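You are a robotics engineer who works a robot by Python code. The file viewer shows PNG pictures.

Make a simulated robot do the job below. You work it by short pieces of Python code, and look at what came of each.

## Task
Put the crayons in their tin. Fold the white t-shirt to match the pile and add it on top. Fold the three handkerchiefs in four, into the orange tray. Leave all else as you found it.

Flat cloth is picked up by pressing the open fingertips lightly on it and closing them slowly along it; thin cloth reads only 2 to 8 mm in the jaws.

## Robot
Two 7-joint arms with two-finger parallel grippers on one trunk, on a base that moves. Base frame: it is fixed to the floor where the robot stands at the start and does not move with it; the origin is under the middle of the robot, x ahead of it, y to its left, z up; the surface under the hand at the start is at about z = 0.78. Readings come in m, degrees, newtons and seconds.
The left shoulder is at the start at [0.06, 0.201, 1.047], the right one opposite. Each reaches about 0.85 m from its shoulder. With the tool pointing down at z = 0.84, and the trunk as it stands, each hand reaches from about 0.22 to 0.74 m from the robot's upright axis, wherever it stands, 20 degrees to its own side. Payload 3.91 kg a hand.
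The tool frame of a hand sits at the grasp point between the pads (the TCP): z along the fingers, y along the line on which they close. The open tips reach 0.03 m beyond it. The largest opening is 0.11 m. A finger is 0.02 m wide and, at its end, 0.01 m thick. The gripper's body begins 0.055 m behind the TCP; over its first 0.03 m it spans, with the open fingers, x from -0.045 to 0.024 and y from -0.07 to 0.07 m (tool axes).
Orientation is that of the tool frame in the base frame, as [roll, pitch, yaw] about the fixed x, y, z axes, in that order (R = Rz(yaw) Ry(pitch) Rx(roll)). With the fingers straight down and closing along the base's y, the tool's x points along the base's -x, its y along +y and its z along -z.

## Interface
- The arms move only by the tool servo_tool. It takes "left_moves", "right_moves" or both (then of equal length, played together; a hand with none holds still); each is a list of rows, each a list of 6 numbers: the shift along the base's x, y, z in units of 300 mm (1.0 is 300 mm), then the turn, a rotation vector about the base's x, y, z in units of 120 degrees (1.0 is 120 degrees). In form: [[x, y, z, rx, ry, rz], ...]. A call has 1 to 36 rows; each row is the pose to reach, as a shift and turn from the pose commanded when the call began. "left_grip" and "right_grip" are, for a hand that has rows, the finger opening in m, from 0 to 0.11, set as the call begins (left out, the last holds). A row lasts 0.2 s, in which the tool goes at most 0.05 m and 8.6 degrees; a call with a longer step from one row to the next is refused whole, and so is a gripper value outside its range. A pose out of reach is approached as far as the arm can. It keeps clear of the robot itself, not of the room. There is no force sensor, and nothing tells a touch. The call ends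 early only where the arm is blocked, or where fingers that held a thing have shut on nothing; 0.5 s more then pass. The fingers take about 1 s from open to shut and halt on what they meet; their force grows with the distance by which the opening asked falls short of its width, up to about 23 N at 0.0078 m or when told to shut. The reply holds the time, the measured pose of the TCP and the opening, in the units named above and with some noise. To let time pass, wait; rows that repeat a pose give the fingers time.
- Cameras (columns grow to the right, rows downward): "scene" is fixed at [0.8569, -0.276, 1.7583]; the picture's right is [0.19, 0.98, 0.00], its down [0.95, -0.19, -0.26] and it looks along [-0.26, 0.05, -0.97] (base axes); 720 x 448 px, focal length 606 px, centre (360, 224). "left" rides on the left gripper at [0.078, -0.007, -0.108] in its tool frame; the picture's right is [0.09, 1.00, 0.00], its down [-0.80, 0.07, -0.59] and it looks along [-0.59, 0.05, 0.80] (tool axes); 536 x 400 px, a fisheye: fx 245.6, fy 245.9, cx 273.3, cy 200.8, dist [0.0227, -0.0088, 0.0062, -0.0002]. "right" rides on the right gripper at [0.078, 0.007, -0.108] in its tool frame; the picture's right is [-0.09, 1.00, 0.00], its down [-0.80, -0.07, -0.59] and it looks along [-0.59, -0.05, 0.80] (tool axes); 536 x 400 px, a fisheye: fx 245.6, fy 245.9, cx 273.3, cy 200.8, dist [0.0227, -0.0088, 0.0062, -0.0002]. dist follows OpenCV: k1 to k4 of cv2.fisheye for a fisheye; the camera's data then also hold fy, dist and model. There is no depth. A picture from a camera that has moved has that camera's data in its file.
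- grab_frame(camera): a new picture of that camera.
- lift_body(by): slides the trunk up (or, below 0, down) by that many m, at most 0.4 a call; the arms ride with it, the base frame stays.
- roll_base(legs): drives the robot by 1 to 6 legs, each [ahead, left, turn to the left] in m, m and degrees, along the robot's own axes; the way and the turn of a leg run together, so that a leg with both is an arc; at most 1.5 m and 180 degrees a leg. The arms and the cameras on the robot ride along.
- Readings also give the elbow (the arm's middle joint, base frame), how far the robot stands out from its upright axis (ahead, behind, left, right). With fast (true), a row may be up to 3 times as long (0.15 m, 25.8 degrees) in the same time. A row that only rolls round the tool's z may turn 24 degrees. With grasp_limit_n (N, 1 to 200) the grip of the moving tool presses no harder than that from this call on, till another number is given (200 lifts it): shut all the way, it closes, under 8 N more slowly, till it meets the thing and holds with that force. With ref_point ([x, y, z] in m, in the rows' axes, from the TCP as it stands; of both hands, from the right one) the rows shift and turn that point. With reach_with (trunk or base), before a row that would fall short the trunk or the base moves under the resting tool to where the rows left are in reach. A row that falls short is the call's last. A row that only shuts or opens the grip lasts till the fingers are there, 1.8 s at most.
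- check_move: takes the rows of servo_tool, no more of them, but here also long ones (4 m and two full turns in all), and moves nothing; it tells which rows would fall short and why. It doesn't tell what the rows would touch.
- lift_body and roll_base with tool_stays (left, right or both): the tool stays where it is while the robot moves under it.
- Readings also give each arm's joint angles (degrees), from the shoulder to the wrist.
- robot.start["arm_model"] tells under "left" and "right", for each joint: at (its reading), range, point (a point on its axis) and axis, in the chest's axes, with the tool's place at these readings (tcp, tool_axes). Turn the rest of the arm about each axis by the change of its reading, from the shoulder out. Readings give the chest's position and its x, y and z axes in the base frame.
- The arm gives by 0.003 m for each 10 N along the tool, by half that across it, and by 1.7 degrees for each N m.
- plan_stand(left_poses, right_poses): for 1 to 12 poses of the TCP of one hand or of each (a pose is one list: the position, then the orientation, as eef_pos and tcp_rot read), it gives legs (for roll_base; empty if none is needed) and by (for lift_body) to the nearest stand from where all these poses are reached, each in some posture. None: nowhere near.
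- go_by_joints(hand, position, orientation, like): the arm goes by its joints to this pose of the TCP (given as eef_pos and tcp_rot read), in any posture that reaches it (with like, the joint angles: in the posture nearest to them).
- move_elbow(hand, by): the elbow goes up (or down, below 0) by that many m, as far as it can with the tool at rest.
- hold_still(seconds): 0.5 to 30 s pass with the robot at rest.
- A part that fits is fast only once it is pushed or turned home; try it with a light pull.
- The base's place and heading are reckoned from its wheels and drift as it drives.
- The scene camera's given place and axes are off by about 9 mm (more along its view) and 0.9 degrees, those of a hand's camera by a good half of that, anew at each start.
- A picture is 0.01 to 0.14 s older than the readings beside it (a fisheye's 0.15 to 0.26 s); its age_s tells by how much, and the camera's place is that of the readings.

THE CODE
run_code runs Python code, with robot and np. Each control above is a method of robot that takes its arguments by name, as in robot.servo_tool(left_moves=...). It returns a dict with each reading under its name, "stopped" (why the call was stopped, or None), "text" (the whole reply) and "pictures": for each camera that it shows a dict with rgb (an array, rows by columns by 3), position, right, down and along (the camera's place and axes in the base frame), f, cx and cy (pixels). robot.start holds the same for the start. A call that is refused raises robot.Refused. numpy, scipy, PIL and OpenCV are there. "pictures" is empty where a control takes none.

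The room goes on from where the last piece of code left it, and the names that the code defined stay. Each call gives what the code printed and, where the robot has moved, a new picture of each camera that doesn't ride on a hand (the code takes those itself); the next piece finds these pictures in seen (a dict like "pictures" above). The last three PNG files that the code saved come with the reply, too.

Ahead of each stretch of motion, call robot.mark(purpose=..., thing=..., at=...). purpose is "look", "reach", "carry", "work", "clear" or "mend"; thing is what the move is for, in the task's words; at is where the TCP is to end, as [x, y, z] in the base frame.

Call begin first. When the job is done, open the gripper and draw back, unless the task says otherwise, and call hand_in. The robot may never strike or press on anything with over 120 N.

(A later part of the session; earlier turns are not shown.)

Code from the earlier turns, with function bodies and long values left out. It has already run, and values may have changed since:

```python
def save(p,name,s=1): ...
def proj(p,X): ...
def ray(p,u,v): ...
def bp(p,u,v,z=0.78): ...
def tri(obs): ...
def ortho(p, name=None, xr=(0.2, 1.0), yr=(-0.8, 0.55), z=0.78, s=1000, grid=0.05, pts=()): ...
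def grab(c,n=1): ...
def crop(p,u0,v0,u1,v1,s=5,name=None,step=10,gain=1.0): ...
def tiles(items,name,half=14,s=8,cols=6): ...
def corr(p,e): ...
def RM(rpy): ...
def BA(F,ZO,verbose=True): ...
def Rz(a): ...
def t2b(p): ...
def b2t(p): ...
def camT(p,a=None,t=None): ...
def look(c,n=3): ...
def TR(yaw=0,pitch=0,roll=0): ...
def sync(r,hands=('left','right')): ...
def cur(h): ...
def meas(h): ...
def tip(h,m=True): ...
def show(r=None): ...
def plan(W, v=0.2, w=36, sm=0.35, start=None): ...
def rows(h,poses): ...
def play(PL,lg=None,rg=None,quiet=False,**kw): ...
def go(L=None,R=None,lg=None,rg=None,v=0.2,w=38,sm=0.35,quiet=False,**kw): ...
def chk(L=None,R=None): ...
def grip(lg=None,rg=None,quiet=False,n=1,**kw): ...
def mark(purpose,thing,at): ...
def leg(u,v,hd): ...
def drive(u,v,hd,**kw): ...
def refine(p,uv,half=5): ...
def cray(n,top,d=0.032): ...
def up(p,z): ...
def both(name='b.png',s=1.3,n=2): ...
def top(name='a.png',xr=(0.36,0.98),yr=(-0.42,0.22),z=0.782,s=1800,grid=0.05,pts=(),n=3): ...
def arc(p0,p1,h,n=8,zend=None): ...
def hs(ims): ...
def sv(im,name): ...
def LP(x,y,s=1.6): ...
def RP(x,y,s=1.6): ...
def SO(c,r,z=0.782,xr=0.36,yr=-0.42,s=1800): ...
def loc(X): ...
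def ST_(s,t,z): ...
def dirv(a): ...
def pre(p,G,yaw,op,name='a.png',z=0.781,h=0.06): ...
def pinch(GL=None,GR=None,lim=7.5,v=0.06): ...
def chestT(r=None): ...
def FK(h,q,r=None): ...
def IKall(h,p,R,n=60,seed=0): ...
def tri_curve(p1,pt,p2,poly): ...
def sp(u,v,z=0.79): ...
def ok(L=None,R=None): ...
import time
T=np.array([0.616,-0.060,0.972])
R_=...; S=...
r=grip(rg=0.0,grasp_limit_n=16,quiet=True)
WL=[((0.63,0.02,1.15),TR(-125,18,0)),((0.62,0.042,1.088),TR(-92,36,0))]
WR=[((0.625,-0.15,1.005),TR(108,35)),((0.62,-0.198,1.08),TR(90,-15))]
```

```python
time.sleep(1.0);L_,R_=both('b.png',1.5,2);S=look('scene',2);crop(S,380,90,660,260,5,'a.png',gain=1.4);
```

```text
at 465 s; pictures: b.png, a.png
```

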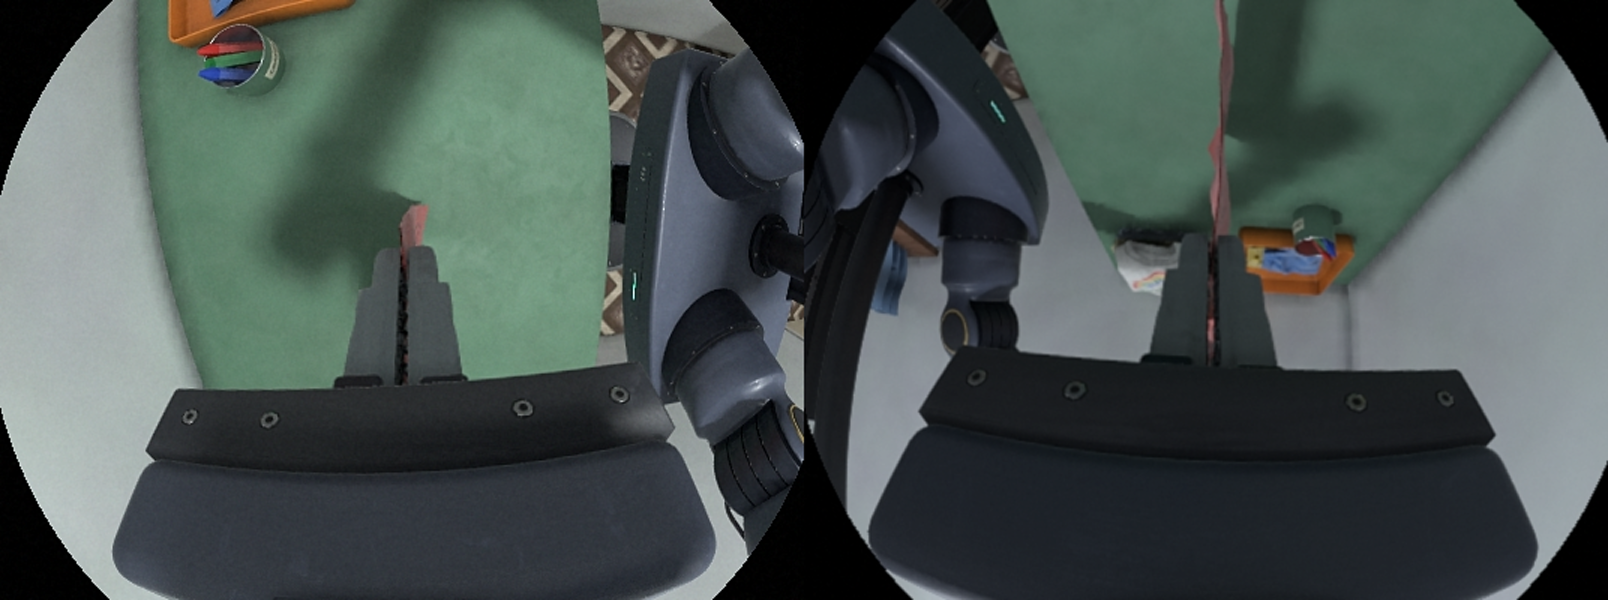

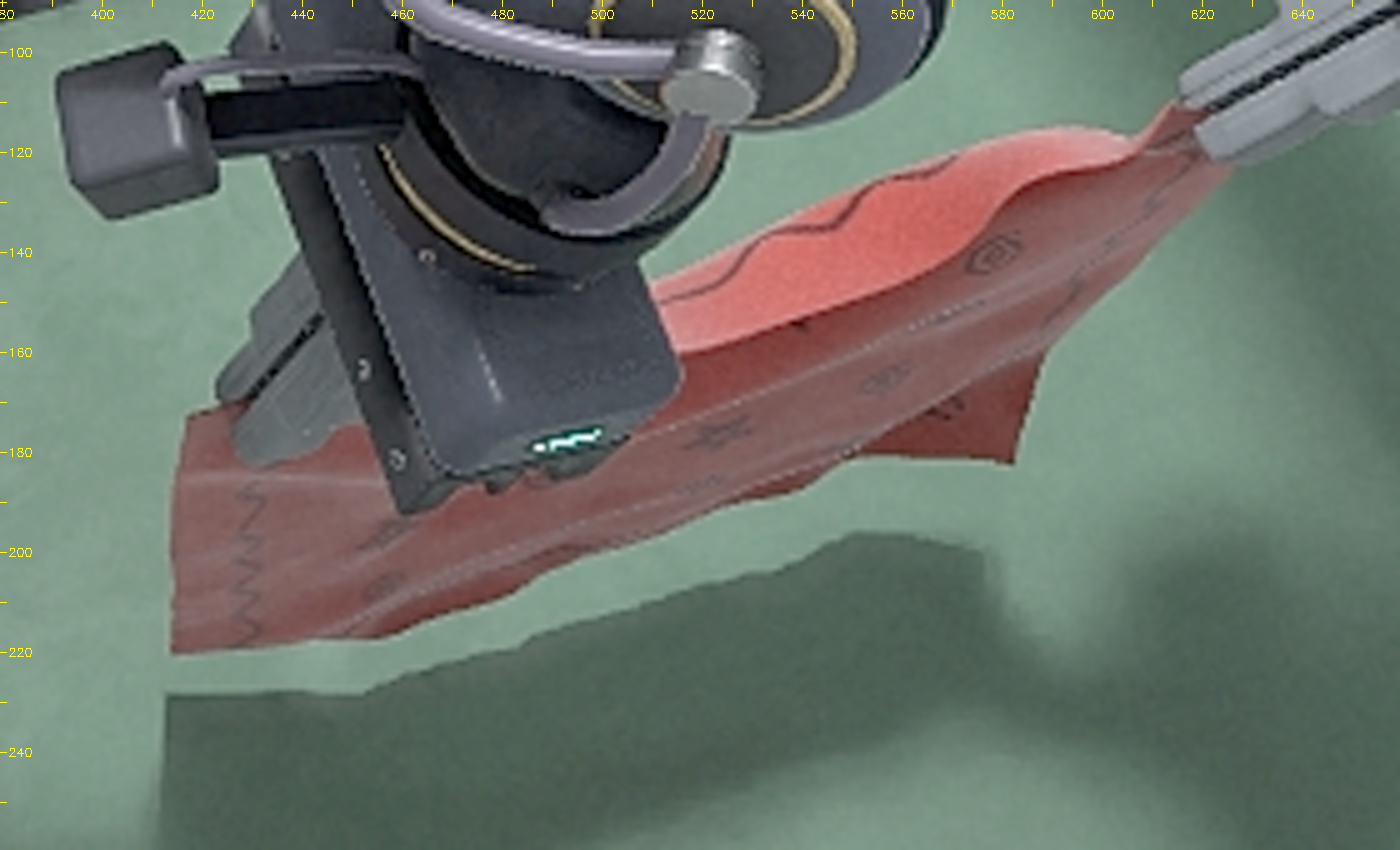

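```python
C_,e1=tri([(S,413.5,220),(R_,285,137)]);print(C_,e1,np.round(bp(S,582,182,0.83),3))
vl,vr=0.046,-0.204
P=[(0.625,1.047),(0.675,1.024),(0.735,0.972),(0.785,0.925)]
WL=[((u,vl,z+0.004),TR(y,p_,0)) for (u,z),y,p_ in zip(P,(-93,-95,-98,-102),(36,36,35,33))]
WR=[((u,vr,z),TR(90,-15,0)) for u,z in P]
if ok(L=WL,R=WR):
    mark('work','red handkerchief',(0.785,vr,0.925))
    go(L=WL,R=WR,v=0.12)
    L_,R_=both('b.png',1.5,4);S=top('a.png',xr=(0.55,0.92),yr=(-0.3,0.15),s=2400,grid=0.02,n=5)
    a=ortho(R_,None,xr=(0.61,0.80),yr=(-0.25,-0.09),z=0.781,s=4500,grid=0.01)
    b=ortho(L_,None,xr=(0.61,0.80),yr=(-0.04,0.12),z=0.781,s=4500,grid=0.01)
    sv(np.clip(255*(hs([a,b])/255.)**0.7,0,255).astype(np.uint8),'c.png')
else: chk(L=WL,R=WR)
```

```text
[ 0.60764556 -0.1902029   0.79390577] [np.float64(0.0029473219180399255), np.float64(0.0029473219180399524)] [0.634 0.082 0.83 ]
t 467.5 stopped None base [ 0.173 -0.146] -0.5 out [0.69, 0.29, 0.38, 0.29] chest z 1.0462
  left tip [0.785  0.0462 0.9284] err [ 0.1  0.1 -0.6] ypr [-101.8   32.9   -0.5] open 0.002 elb [0.52 0.1  1.22] q [-2.8, 57.4, -28.8, 49.2, 33.9, 88.4, -120.5]
  right tip [ 0.7849 -0.2039  0.9247] err [-0.1  0.1 -0.3] ypr [ 90.2 -15.    0.1] open 0.0017 elb [ 0.54 -0.34  1.18] q [-10.2, 68.5, 35.7, 47.0, -62.3, 94.3, -50.6]
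at 468 s; pictures: scene, b.png, a.png, c.png
```

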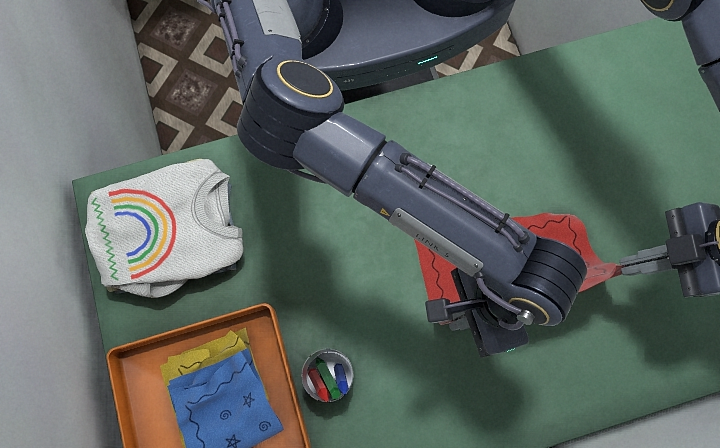

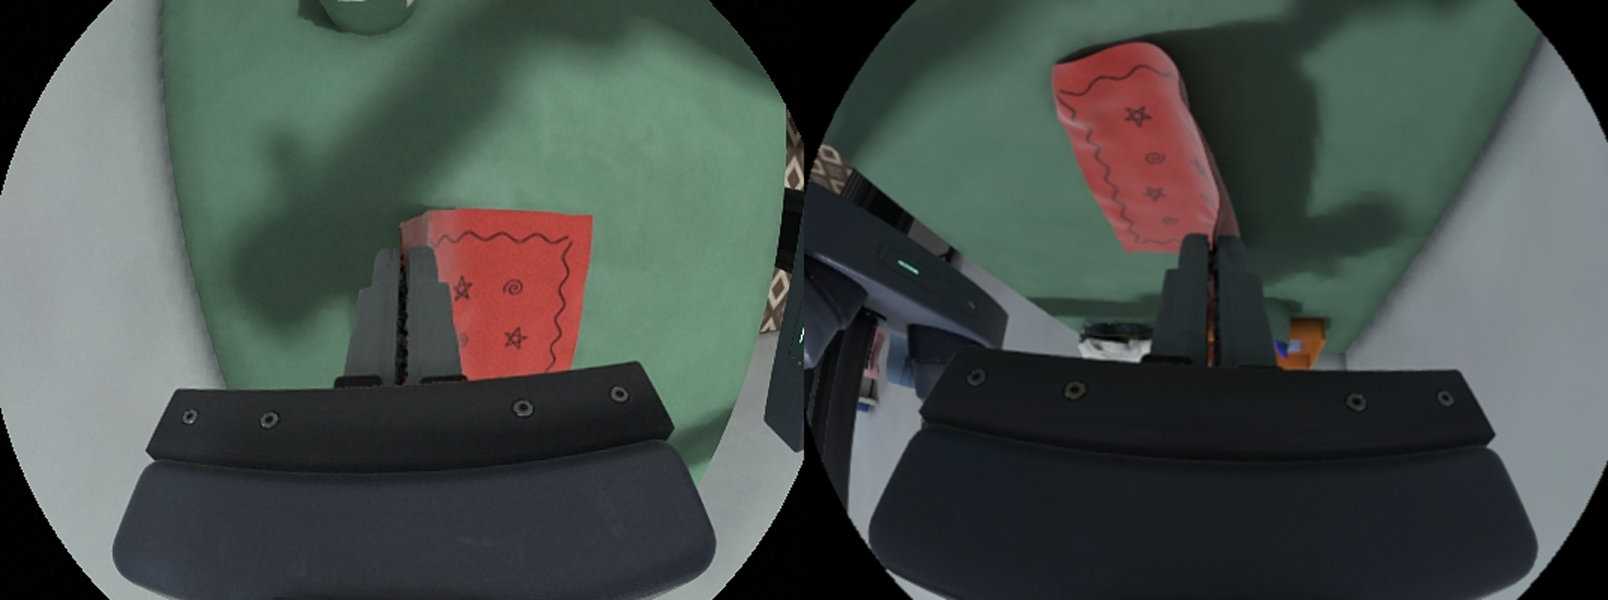

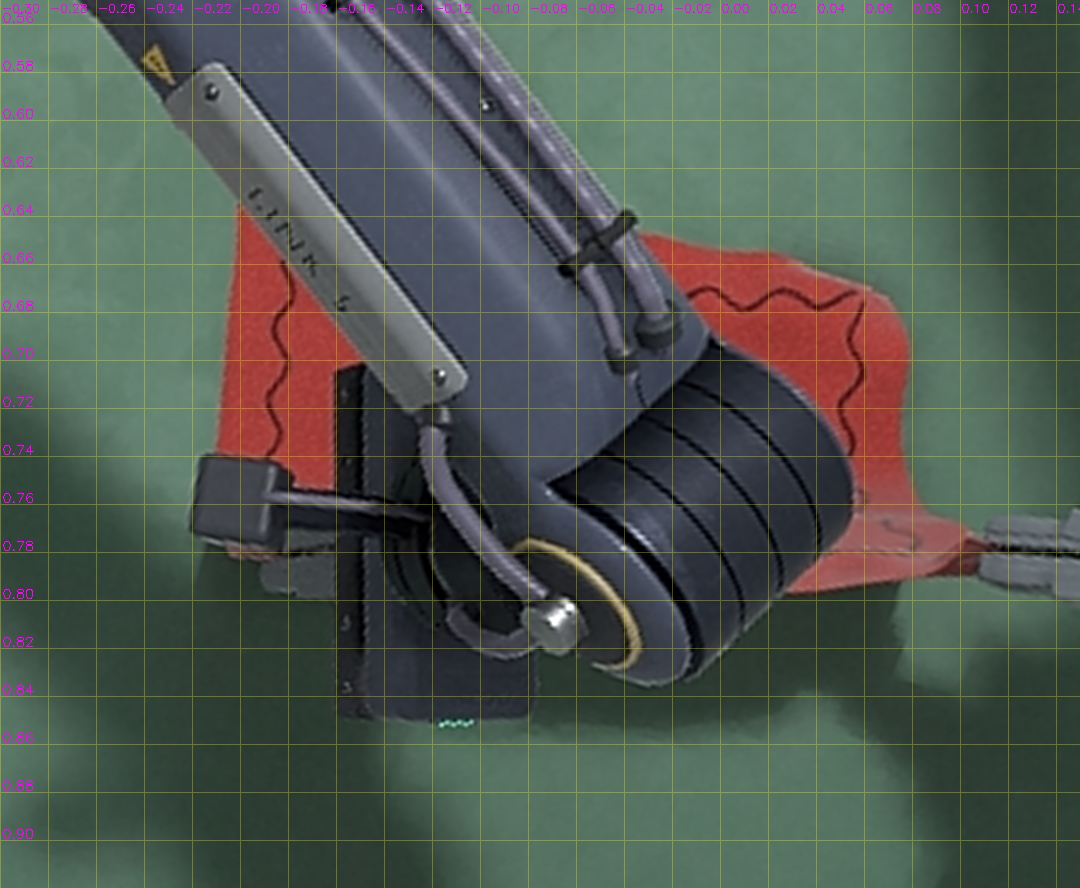

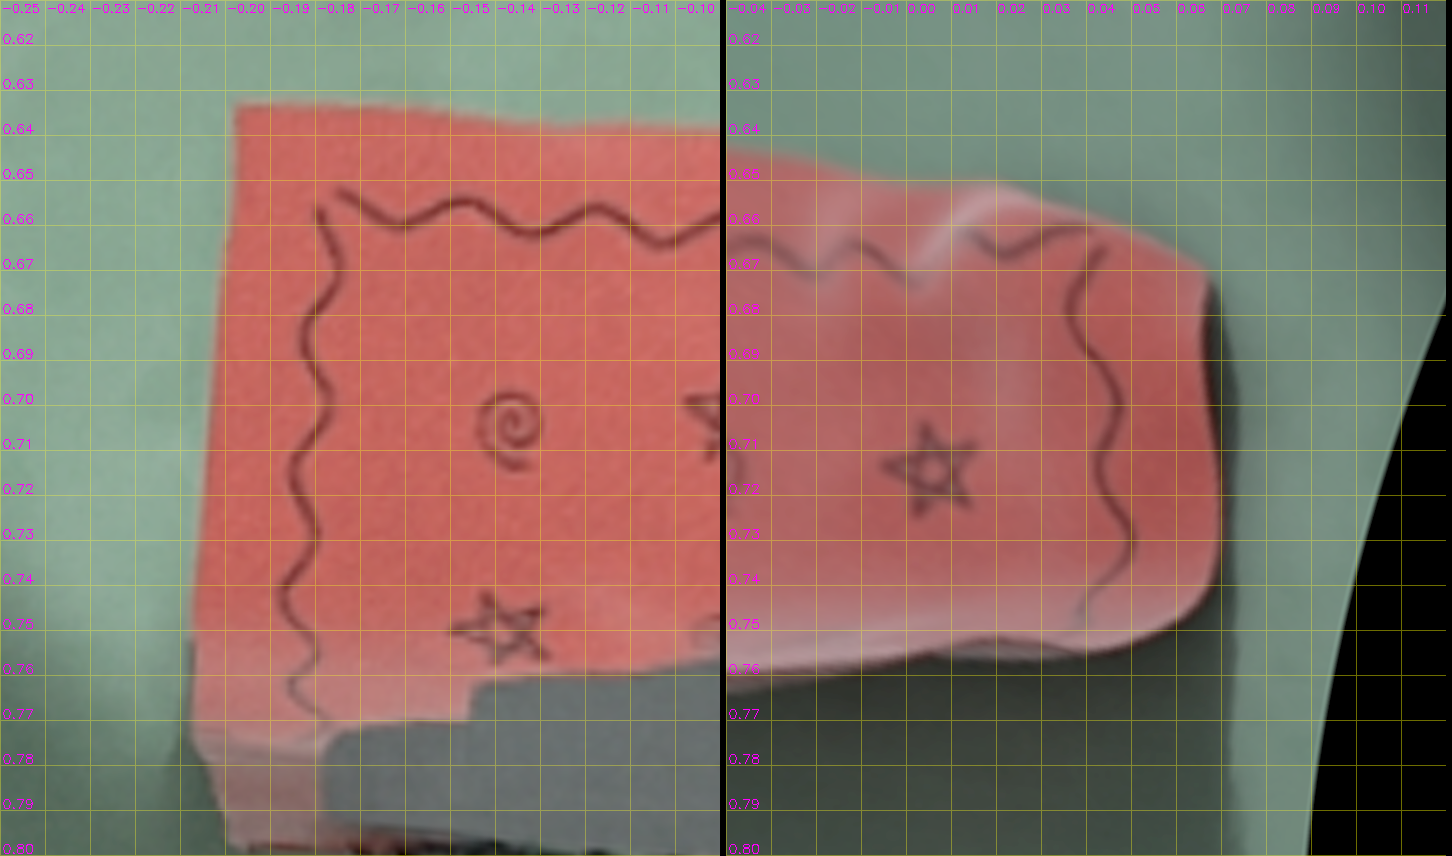

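```python
show()
top('t1.png',(0.55,0.92),(-0.3,0.15),0.78,2400,True,3)
L_,R_=both('b1.png',1.5,2)
```

```text
t 467.5 stopped None base [ 0.173 -0.146] -0.5 out [0.69, 0.29, 0.38, 0.29] chest z 1.0462
  left tip [0.785  0.0462 0.9284] err [ 0.1  0.1 -0.6] ypr [-101.8   32.9   -0.5] open 0.002 elb [0.52 0.1  1.22] q [-2.8, 57.4, -28.8, 49.2, 33.9, 88.4, -120.5]
  right tip [ 0.7849 -0.2039  0.9247] err [-0.1  0.1 -0.3] ypr [ 90.2 -15.    0.1] open 0.0017 elb [ 0.54 -0.34  1.18] q [-10.2, 68.5, 35.7, 47.0, -62.3, 94.3, -50.6]
Traceback (most recent call last):
  File "code162", line 2, in <module>
    top('t1.png',(0.55,0.92),(-0.3,0.15),0.78,2400,True,3)
    ~~~^^^^^^^^^^^^^^^^^^^^^^^^^^^^^^^^^^^^^^^^^^^^^^^^^^^
  File "code18", line 3, in top
    S=look('scene',n);ortho(S,name,xr=xr,yr=yr,z=z,s=s,grid=grid,pts=pts);return S
                      ~~~~~^^^^^^^^^^^^^^^^^^^^^^^^^^^^^^^^^^^^^^^^^^^^^^
  File "code2", line 41, in ortho
    for q in pts:
             ^^^
TypeError: 'int' object is not iterable
at 468 s; pictures: none, as the robot has not moved
```

```python
S=top('t1.png',xr=(0.55,0.92),yr=(-0.3,0.15),z=0.78,s=2400,n=3)
L_,R_=both('b1.png')
```

```text
at 468 s; pictures: t1.png, b1.png
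```

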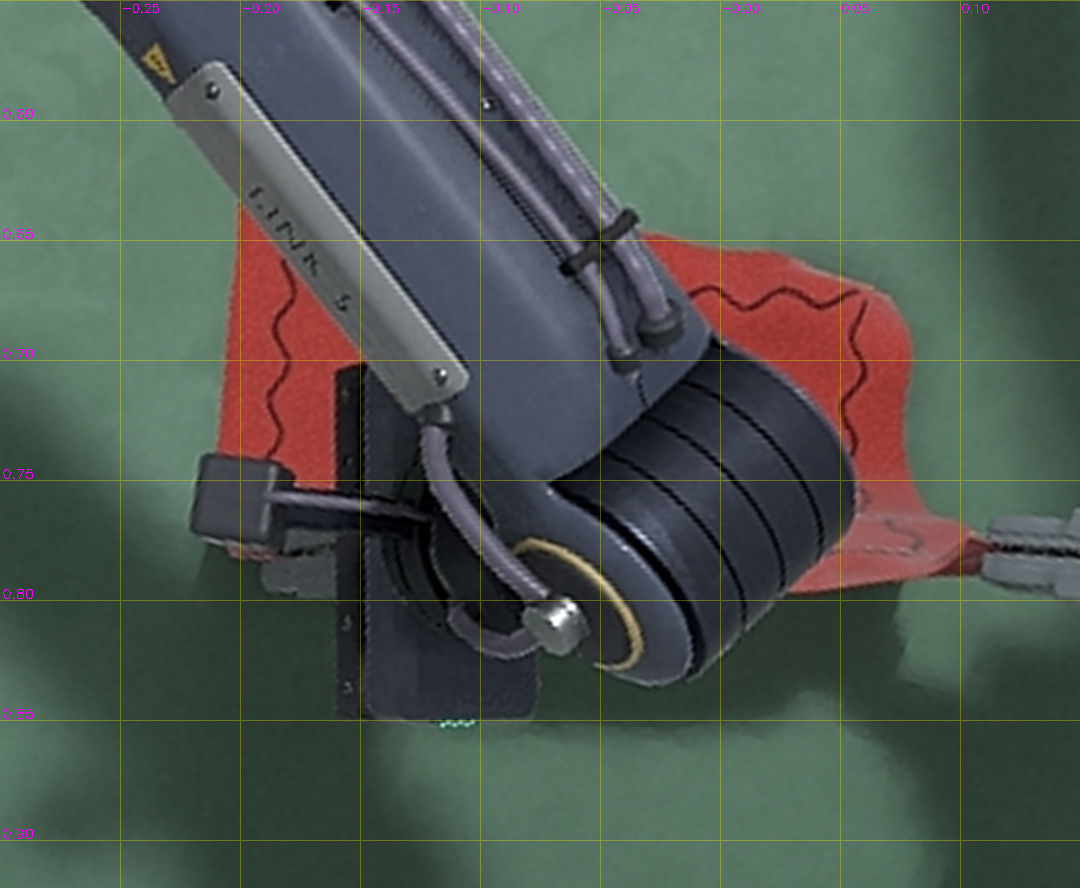

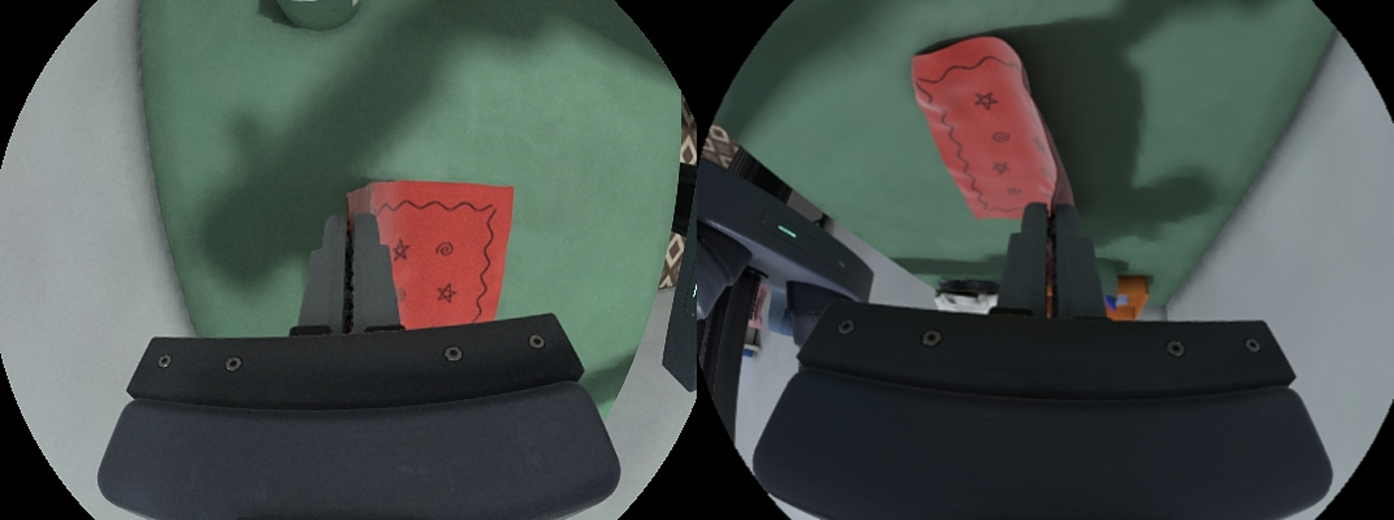

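```python
pL=look('left',3)
crop(pL,150,10,300,190,6,'c1.png')
S=top('t2.png',xr=(0.62,0.78),yr=(-0.04,0.12),z=0.785,s=6000,grid=0.02,n=4)
```

```text
at 468 s; pictures: c1.png, t2.png
```

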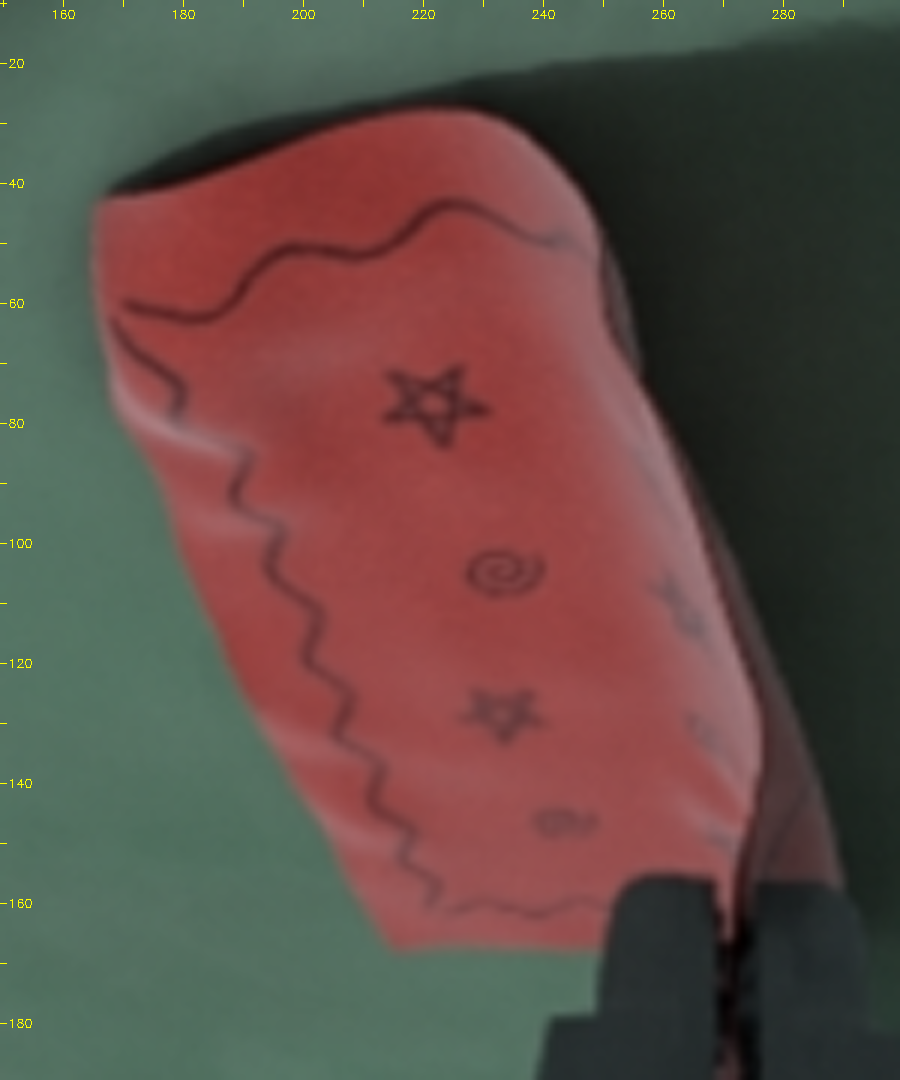

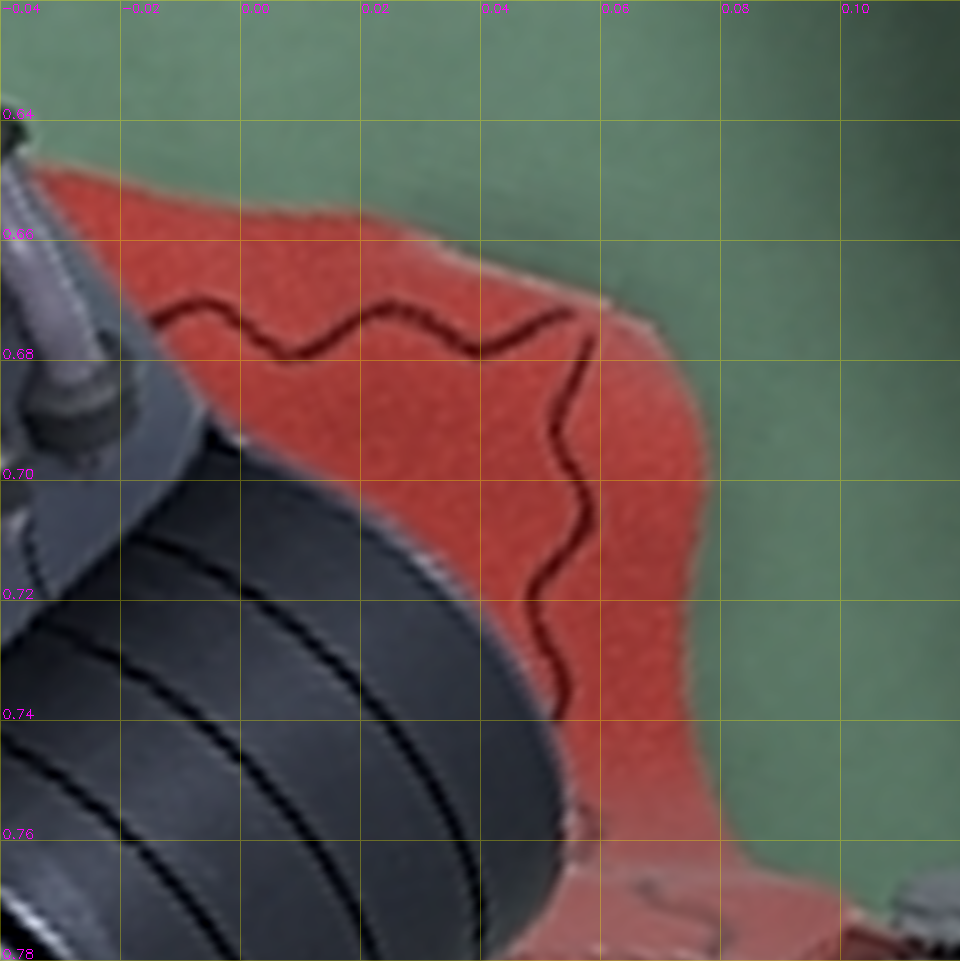

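```python
Lr=[(np.array([0.865,0.010,0.912]),TR(-102,30,15))]
Rr=[(np.array([0.870,-0.240,0.909]),TR(90,-15,-15))]
print(ok(Lr,Rr))
Lr2=[(np.array([0.885,0.0,0.912]),TR(-102,30,20))]
Rr2=[(np.array([0.89,-0.25,0.909]),TR(90,-15,-20))]
print(ok(Lr2,Rr2))
for G in ([0.76,0.015,0.779],[0.77,0.02,0.779],[0.78,0.0,0.779]):
    print(G, ok(None,[(np.array([0.7,-0.1,0.9]),TR(45)),(np.array(G),TR(-2))]))
```

```text
True
True
[0.76, 0.015, 0.779] True
[0.77, 0.02, 0.779] False
[0.78, 0.0, 0.779] True
at 468 s; pictures: scene
```

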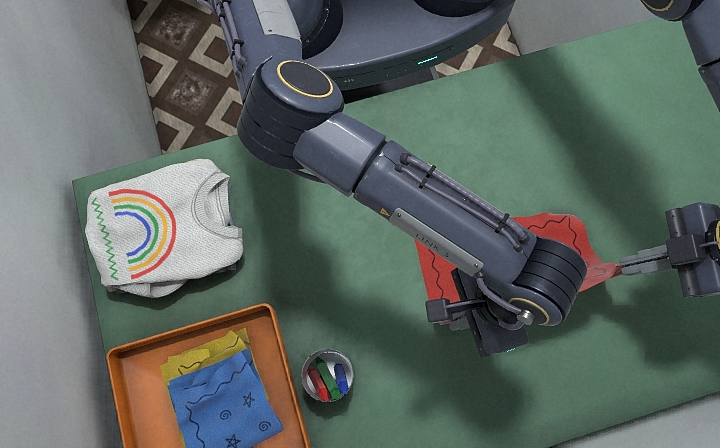

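```python
mark('mend','red handkerchief',np.array([0.862,-0.238,0.925]))
go(L=[(np.array([0.857,0.012,0.928]),TR(-102,30,14))],R=[(np.array([0.862,-0.238,0.925]),TR(90,-15,-14))],v=0.07,w=25)
S=top('t1.png',xr=(0.55,0.92),yr=(-0.3,0.15),z=0.78,s=2400,n=3)
L_,R_=both('b1.png')
```

```text
t 469.8 stopped None base [ 0.173 -0.146] -0.5 out [0.73, 0.29, 0.35, 0.29] chest z 1.0451
  left tip [0.8568 0.0114 0.9278] err [-0.1 -0.6 -0.2] ypr [-102.1   30.    13.8] open 0.002 elb [0.53 0.08 1.21] q [-5.5, 59.9, -28.7, 46.2, 39.1, 74.1, -117.9]
  right tip [ 0.8622 -0.2384  0.9243] err [ 0.3 -0.4 -0.6] ypr [ 90.1 -14.9 -13.8] open 0.0017 elb [ 0.54 -0.35  1.18] q [-8.1, 68.5, 32.3, 43.8, -68.7, 81.2, -55.8]
at 470 s; pictures: scene, t1.png, b1.png
```

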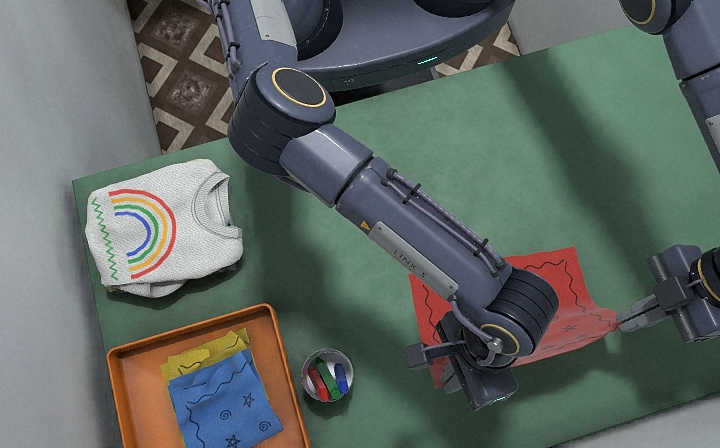

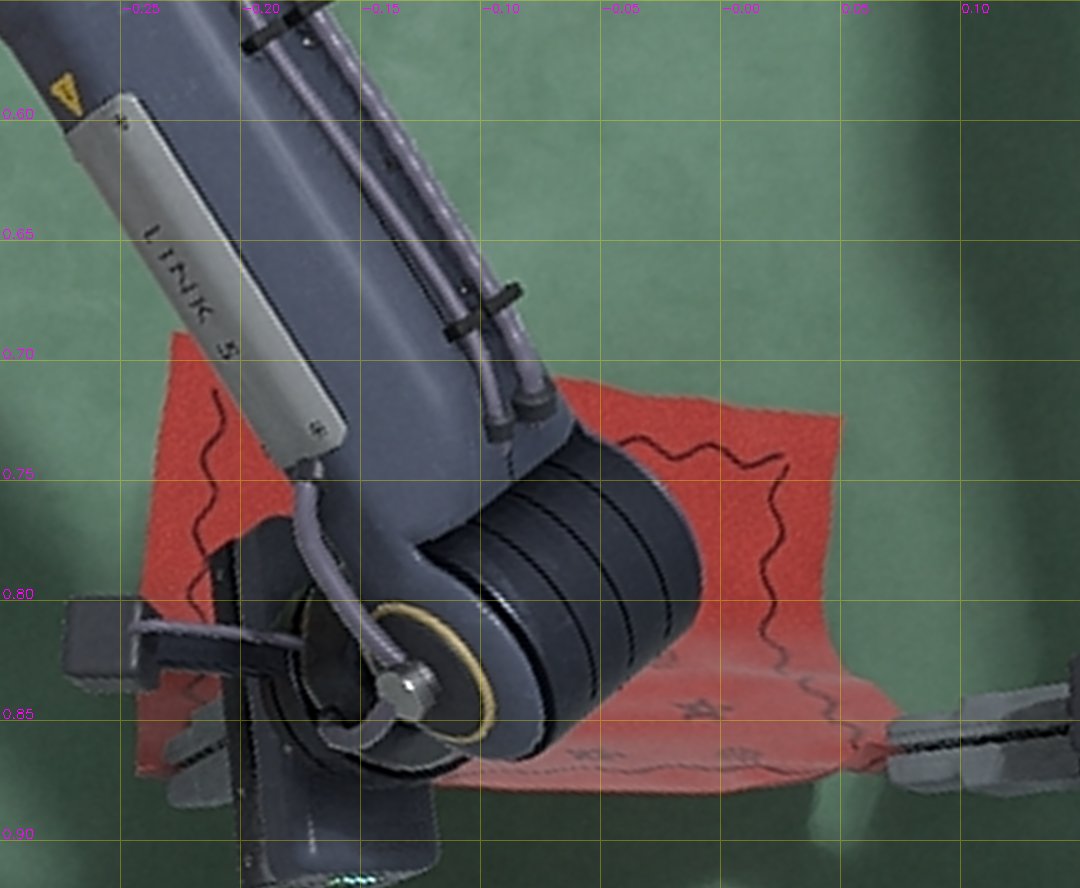

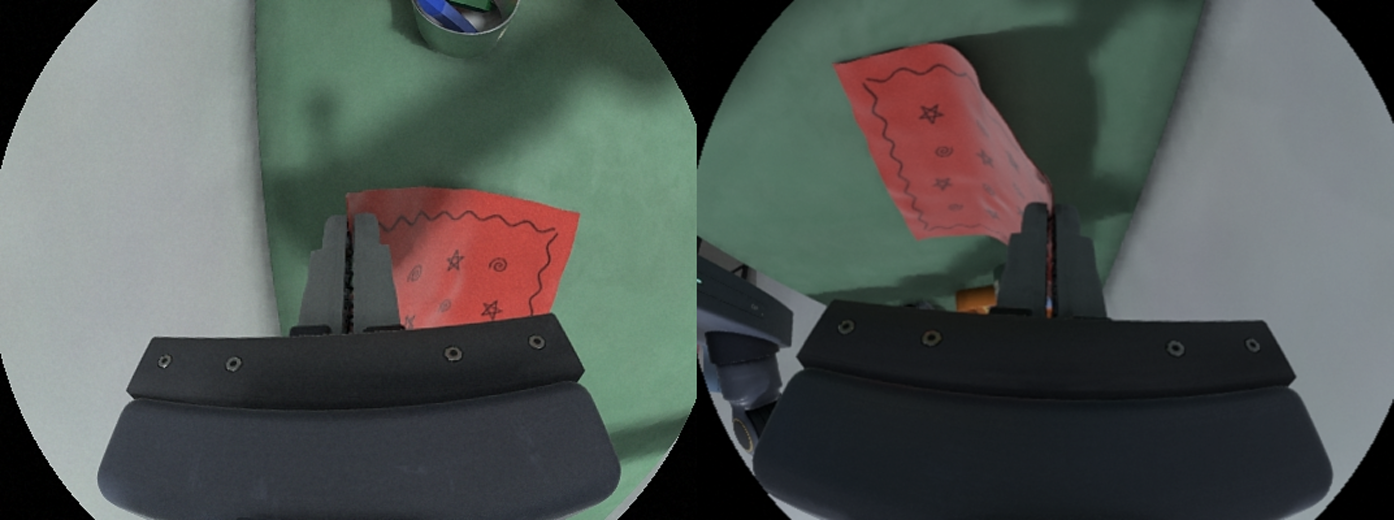

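```python
C=np.array([0.688,-0.228,0]);e=np.array([0.992,-0.124,0]);n_=np.array([0.124,0.992,0])
def PP(a,b,z): 
    p=C+e*(0.14+a)+n_*b; p[2]=z; return p
Rw=[(PP(0.018,0.012,0.899),TR(86,-13,-20)),(PP(-0.035,0.012,0.878),TR(83,-11,-30)),(PP(-0.075,0.012,0.845),TR(81,-9,-39)),(PP(-0.106,0.012,0.804),TR(80,-8,-45))]
Lw=[(PP(0.008,0.257,0.906),TR(-110,24,21)),(PP(-0.04,0.257,0.885),TR(-120,15,31)),(PP(-0.082,0.257,0.85),TR(-129,7,39)),(PP(-0.115,0.257,0.804),TR(-135,0,45))]
print([w[0].round(3) for w in Rw],[w[0].round(3) for w in Lw])
if ok(Lw,Rw):
    mark('work','red handkerchief',Rw[-1][0])
    go(L=Lw,R=Rw,v=0.1,w=30)
    S=top('t1.png',xr=(0.6,0.95),yr=(-0.3,0.12),z=0.785,s=2600,n=3)
    L_,R_=both('b1.png')
else: chk(Lw,Rw)
```

```text
[array([ 0.846, -0.236,  0.899]), array([ 0.794, -0.229,  0.878]), array([ 0.754, -0.224,  0.845]), array([ 0.723, -0.22 ,  0.804])] [array([0.867, 0.009, 0.906]), array([0.819, 0.015, 0.885]), array([0.777, 0.02 , 0.85 ]), array([0.745, 0.024, 0.804])]
t 473.2 stopped None base [ 0.173 -0.146] -0.5 out [0.58, 0.29, 0.5, 0.29] chest z 1.0455
  left tip [0.7447 0.0238 0.8037] err [ 0.  -0.1 -0.2] ypr [-1.347e+02  1.000e-01  4.480e+01] open 0.002 elb [0.45 0.27 1.19] q [37.3, 51.2, 29.4, 103.0, 10.7, 5.3, -173.3]
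  right tip [ 0.7233 -0.2202  0.804 ] err [ 0.2  0.2 -0. ] ypr [ 80.   -8.2 -44.9] open 0.0017 elb [ 0.53 -0.36  1.21] q [-8.8, 61.8, 18.4, 107.9, -119.1, 61.3, 32.9]
at 473 s; pictures: scene, t1.png, b1.png
```

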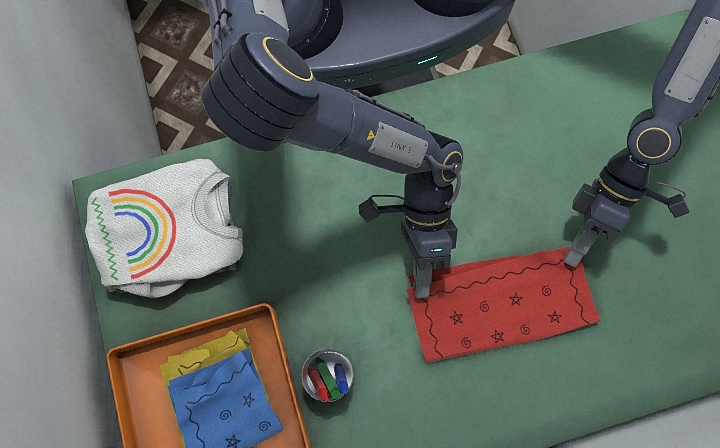

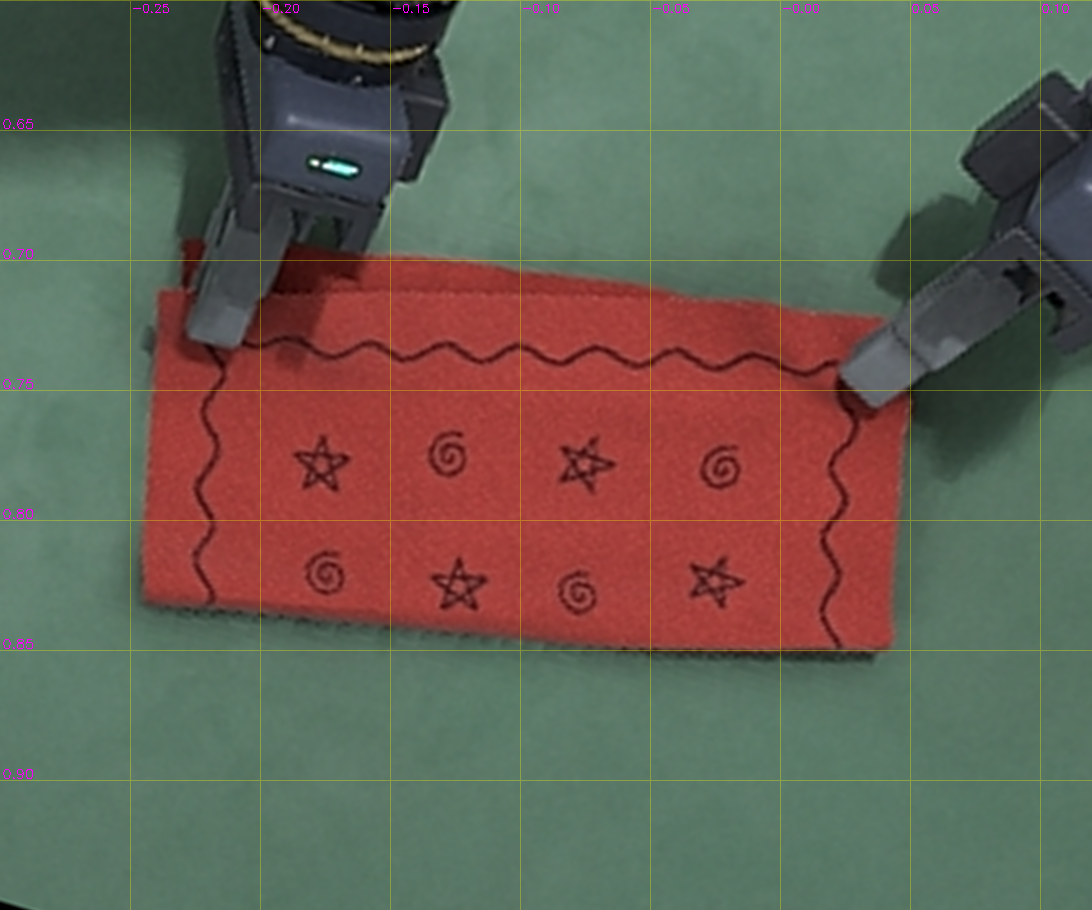

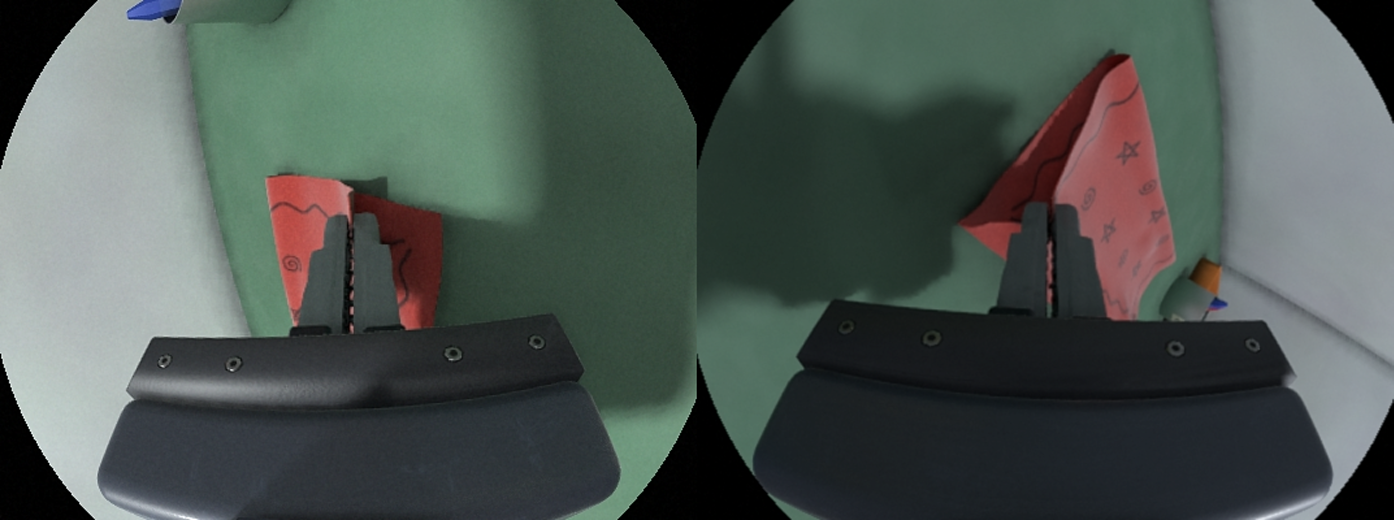

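```python
Rt=np.array([0.715,-0.2185,0.7908]);Lt=np.array([0.745,0.025,0.7908])
mark('work','red handkerchief',Rt)
go(L=[(Lt,None)],R=[(Rt,None)],v=0.05,w=20)
S=top('t1.png',xr=(0.6,0.95),yr=(-0.3,0.12),z=0.785,s=2600,n=3)
L_,R_=both('b1.png')
```

```text
t 474.4 stopped None base [ 0.173 -0.146] -0.5 out [0.58, 0.29, 0.51, 0.29] chest z 1.0455
  left tip [0.7443 0.025  0.7904] err [-0.7 -0.2 -0.3] ypr [-1.347e+02  1.000e-01  4.480e+01] open 0.002 elb [0.45 0.28 1.18] q [38.3, 53.4, 29.6, 102.3, 9.4, 4.5, -173.6]
  right tip [ 0.7154 -0.2182  0.7905] err [ 0.4  0.4 -0.3] ypr [ 80.   -8.3 -44.9] open 0.0017 elb [ 0.53 -0.36  1.2 ] q [-9.1, 63.8, 17.8, 108.5, -120.9, 62.3, 35.6]
at 474 s; pictures: scene, t1.png, b1.png
```

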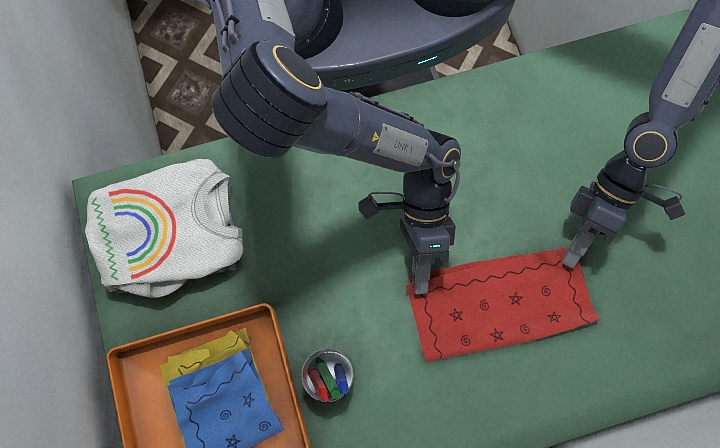

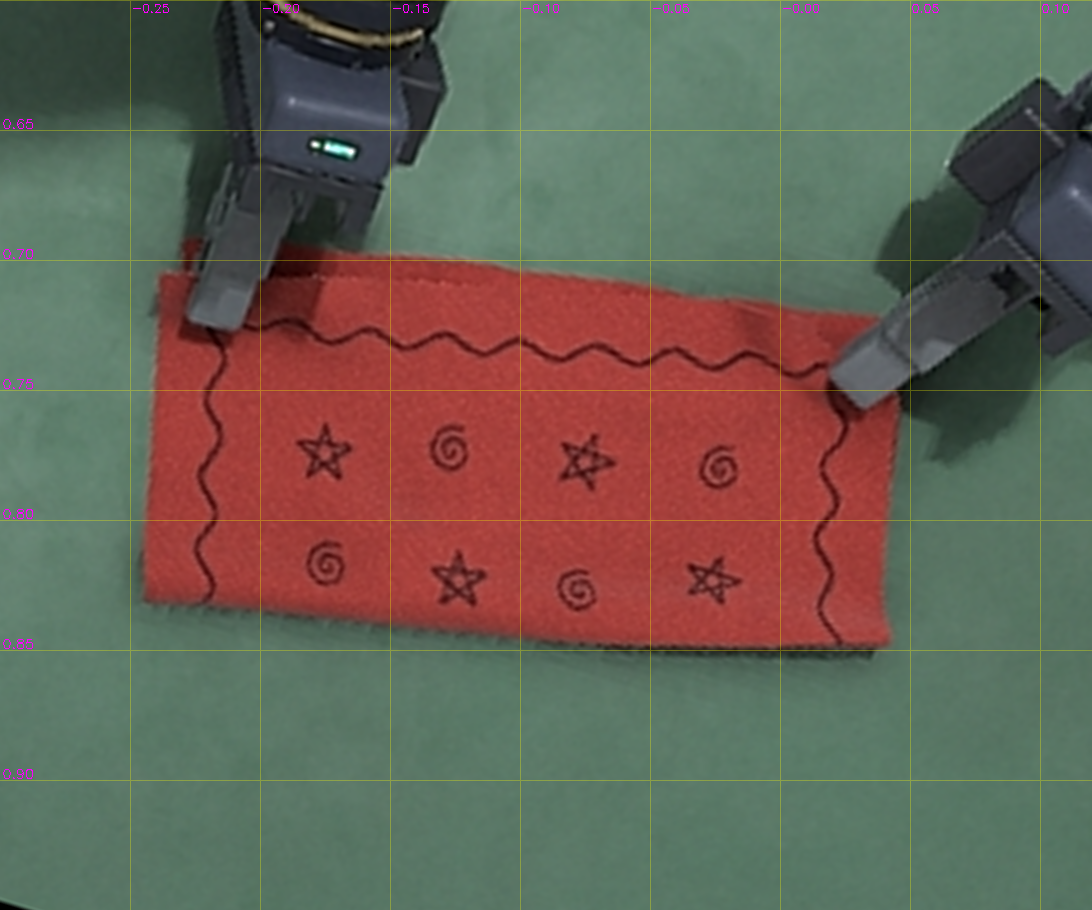

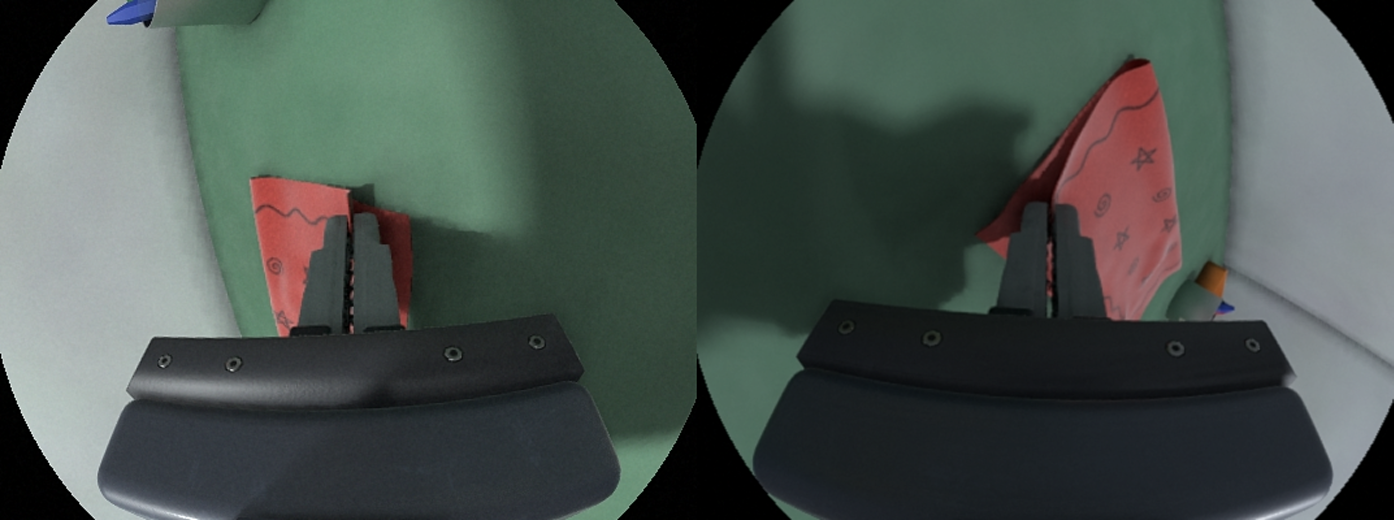

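```python
mark('clear','red handkerchief',Rt+[-0.045,-0.01,0.045])
go(L=[(Lt+[0,0,0.005],None)],R=[(Rt+[0,0,0.005],None)],lg=0.014,rg=0.014,v=0.008,w=20,quiet=True)
go(L=[(Lt+[-0.02,0.024,0.012],None),(Lt+[-0.04,0.045,0.045],None)],R=[(Rt+[-0.03,-0.006,0.014],None),(Rt+[-0.045,-0.006,0.045],None)],v=0.07,w=20)
S=top('t1.png',xr=(0.6,0.95),yr=(-0.3,0.12),z=0.783,s=2600,n=3)
L_,R_=both('b1.png')
```

```text
t 478.5 stopped None base [ 0.173 -0.146] -0.5 out [0.54, 0.29, 0.55, 0.3] chest z 1.0455
  left tip [0.7039 0.0705 0.8355] err [-0.9  0.5 -0.2] ypr [-135.2    0.2   44.7] open 0.0139 elb [0.38 0.32 1.2 ] q [53.9, 45.9, 42.3, 109.2, -18.2, 11.5, -150.5]
  right tip [ 0.6704 -0.2251  0.8359] err [ 0.5 -0.5  0.1] ypr [ 80.   -8.3 -44.9] open 0.0139 elb [ 0.5  -0.37  1.25] q [-10.8, 55.1, 20.9, 119.0, -116.1, 65.2, 37.2]
at 479 s; pictures: scene, t1.png, b1.png
```

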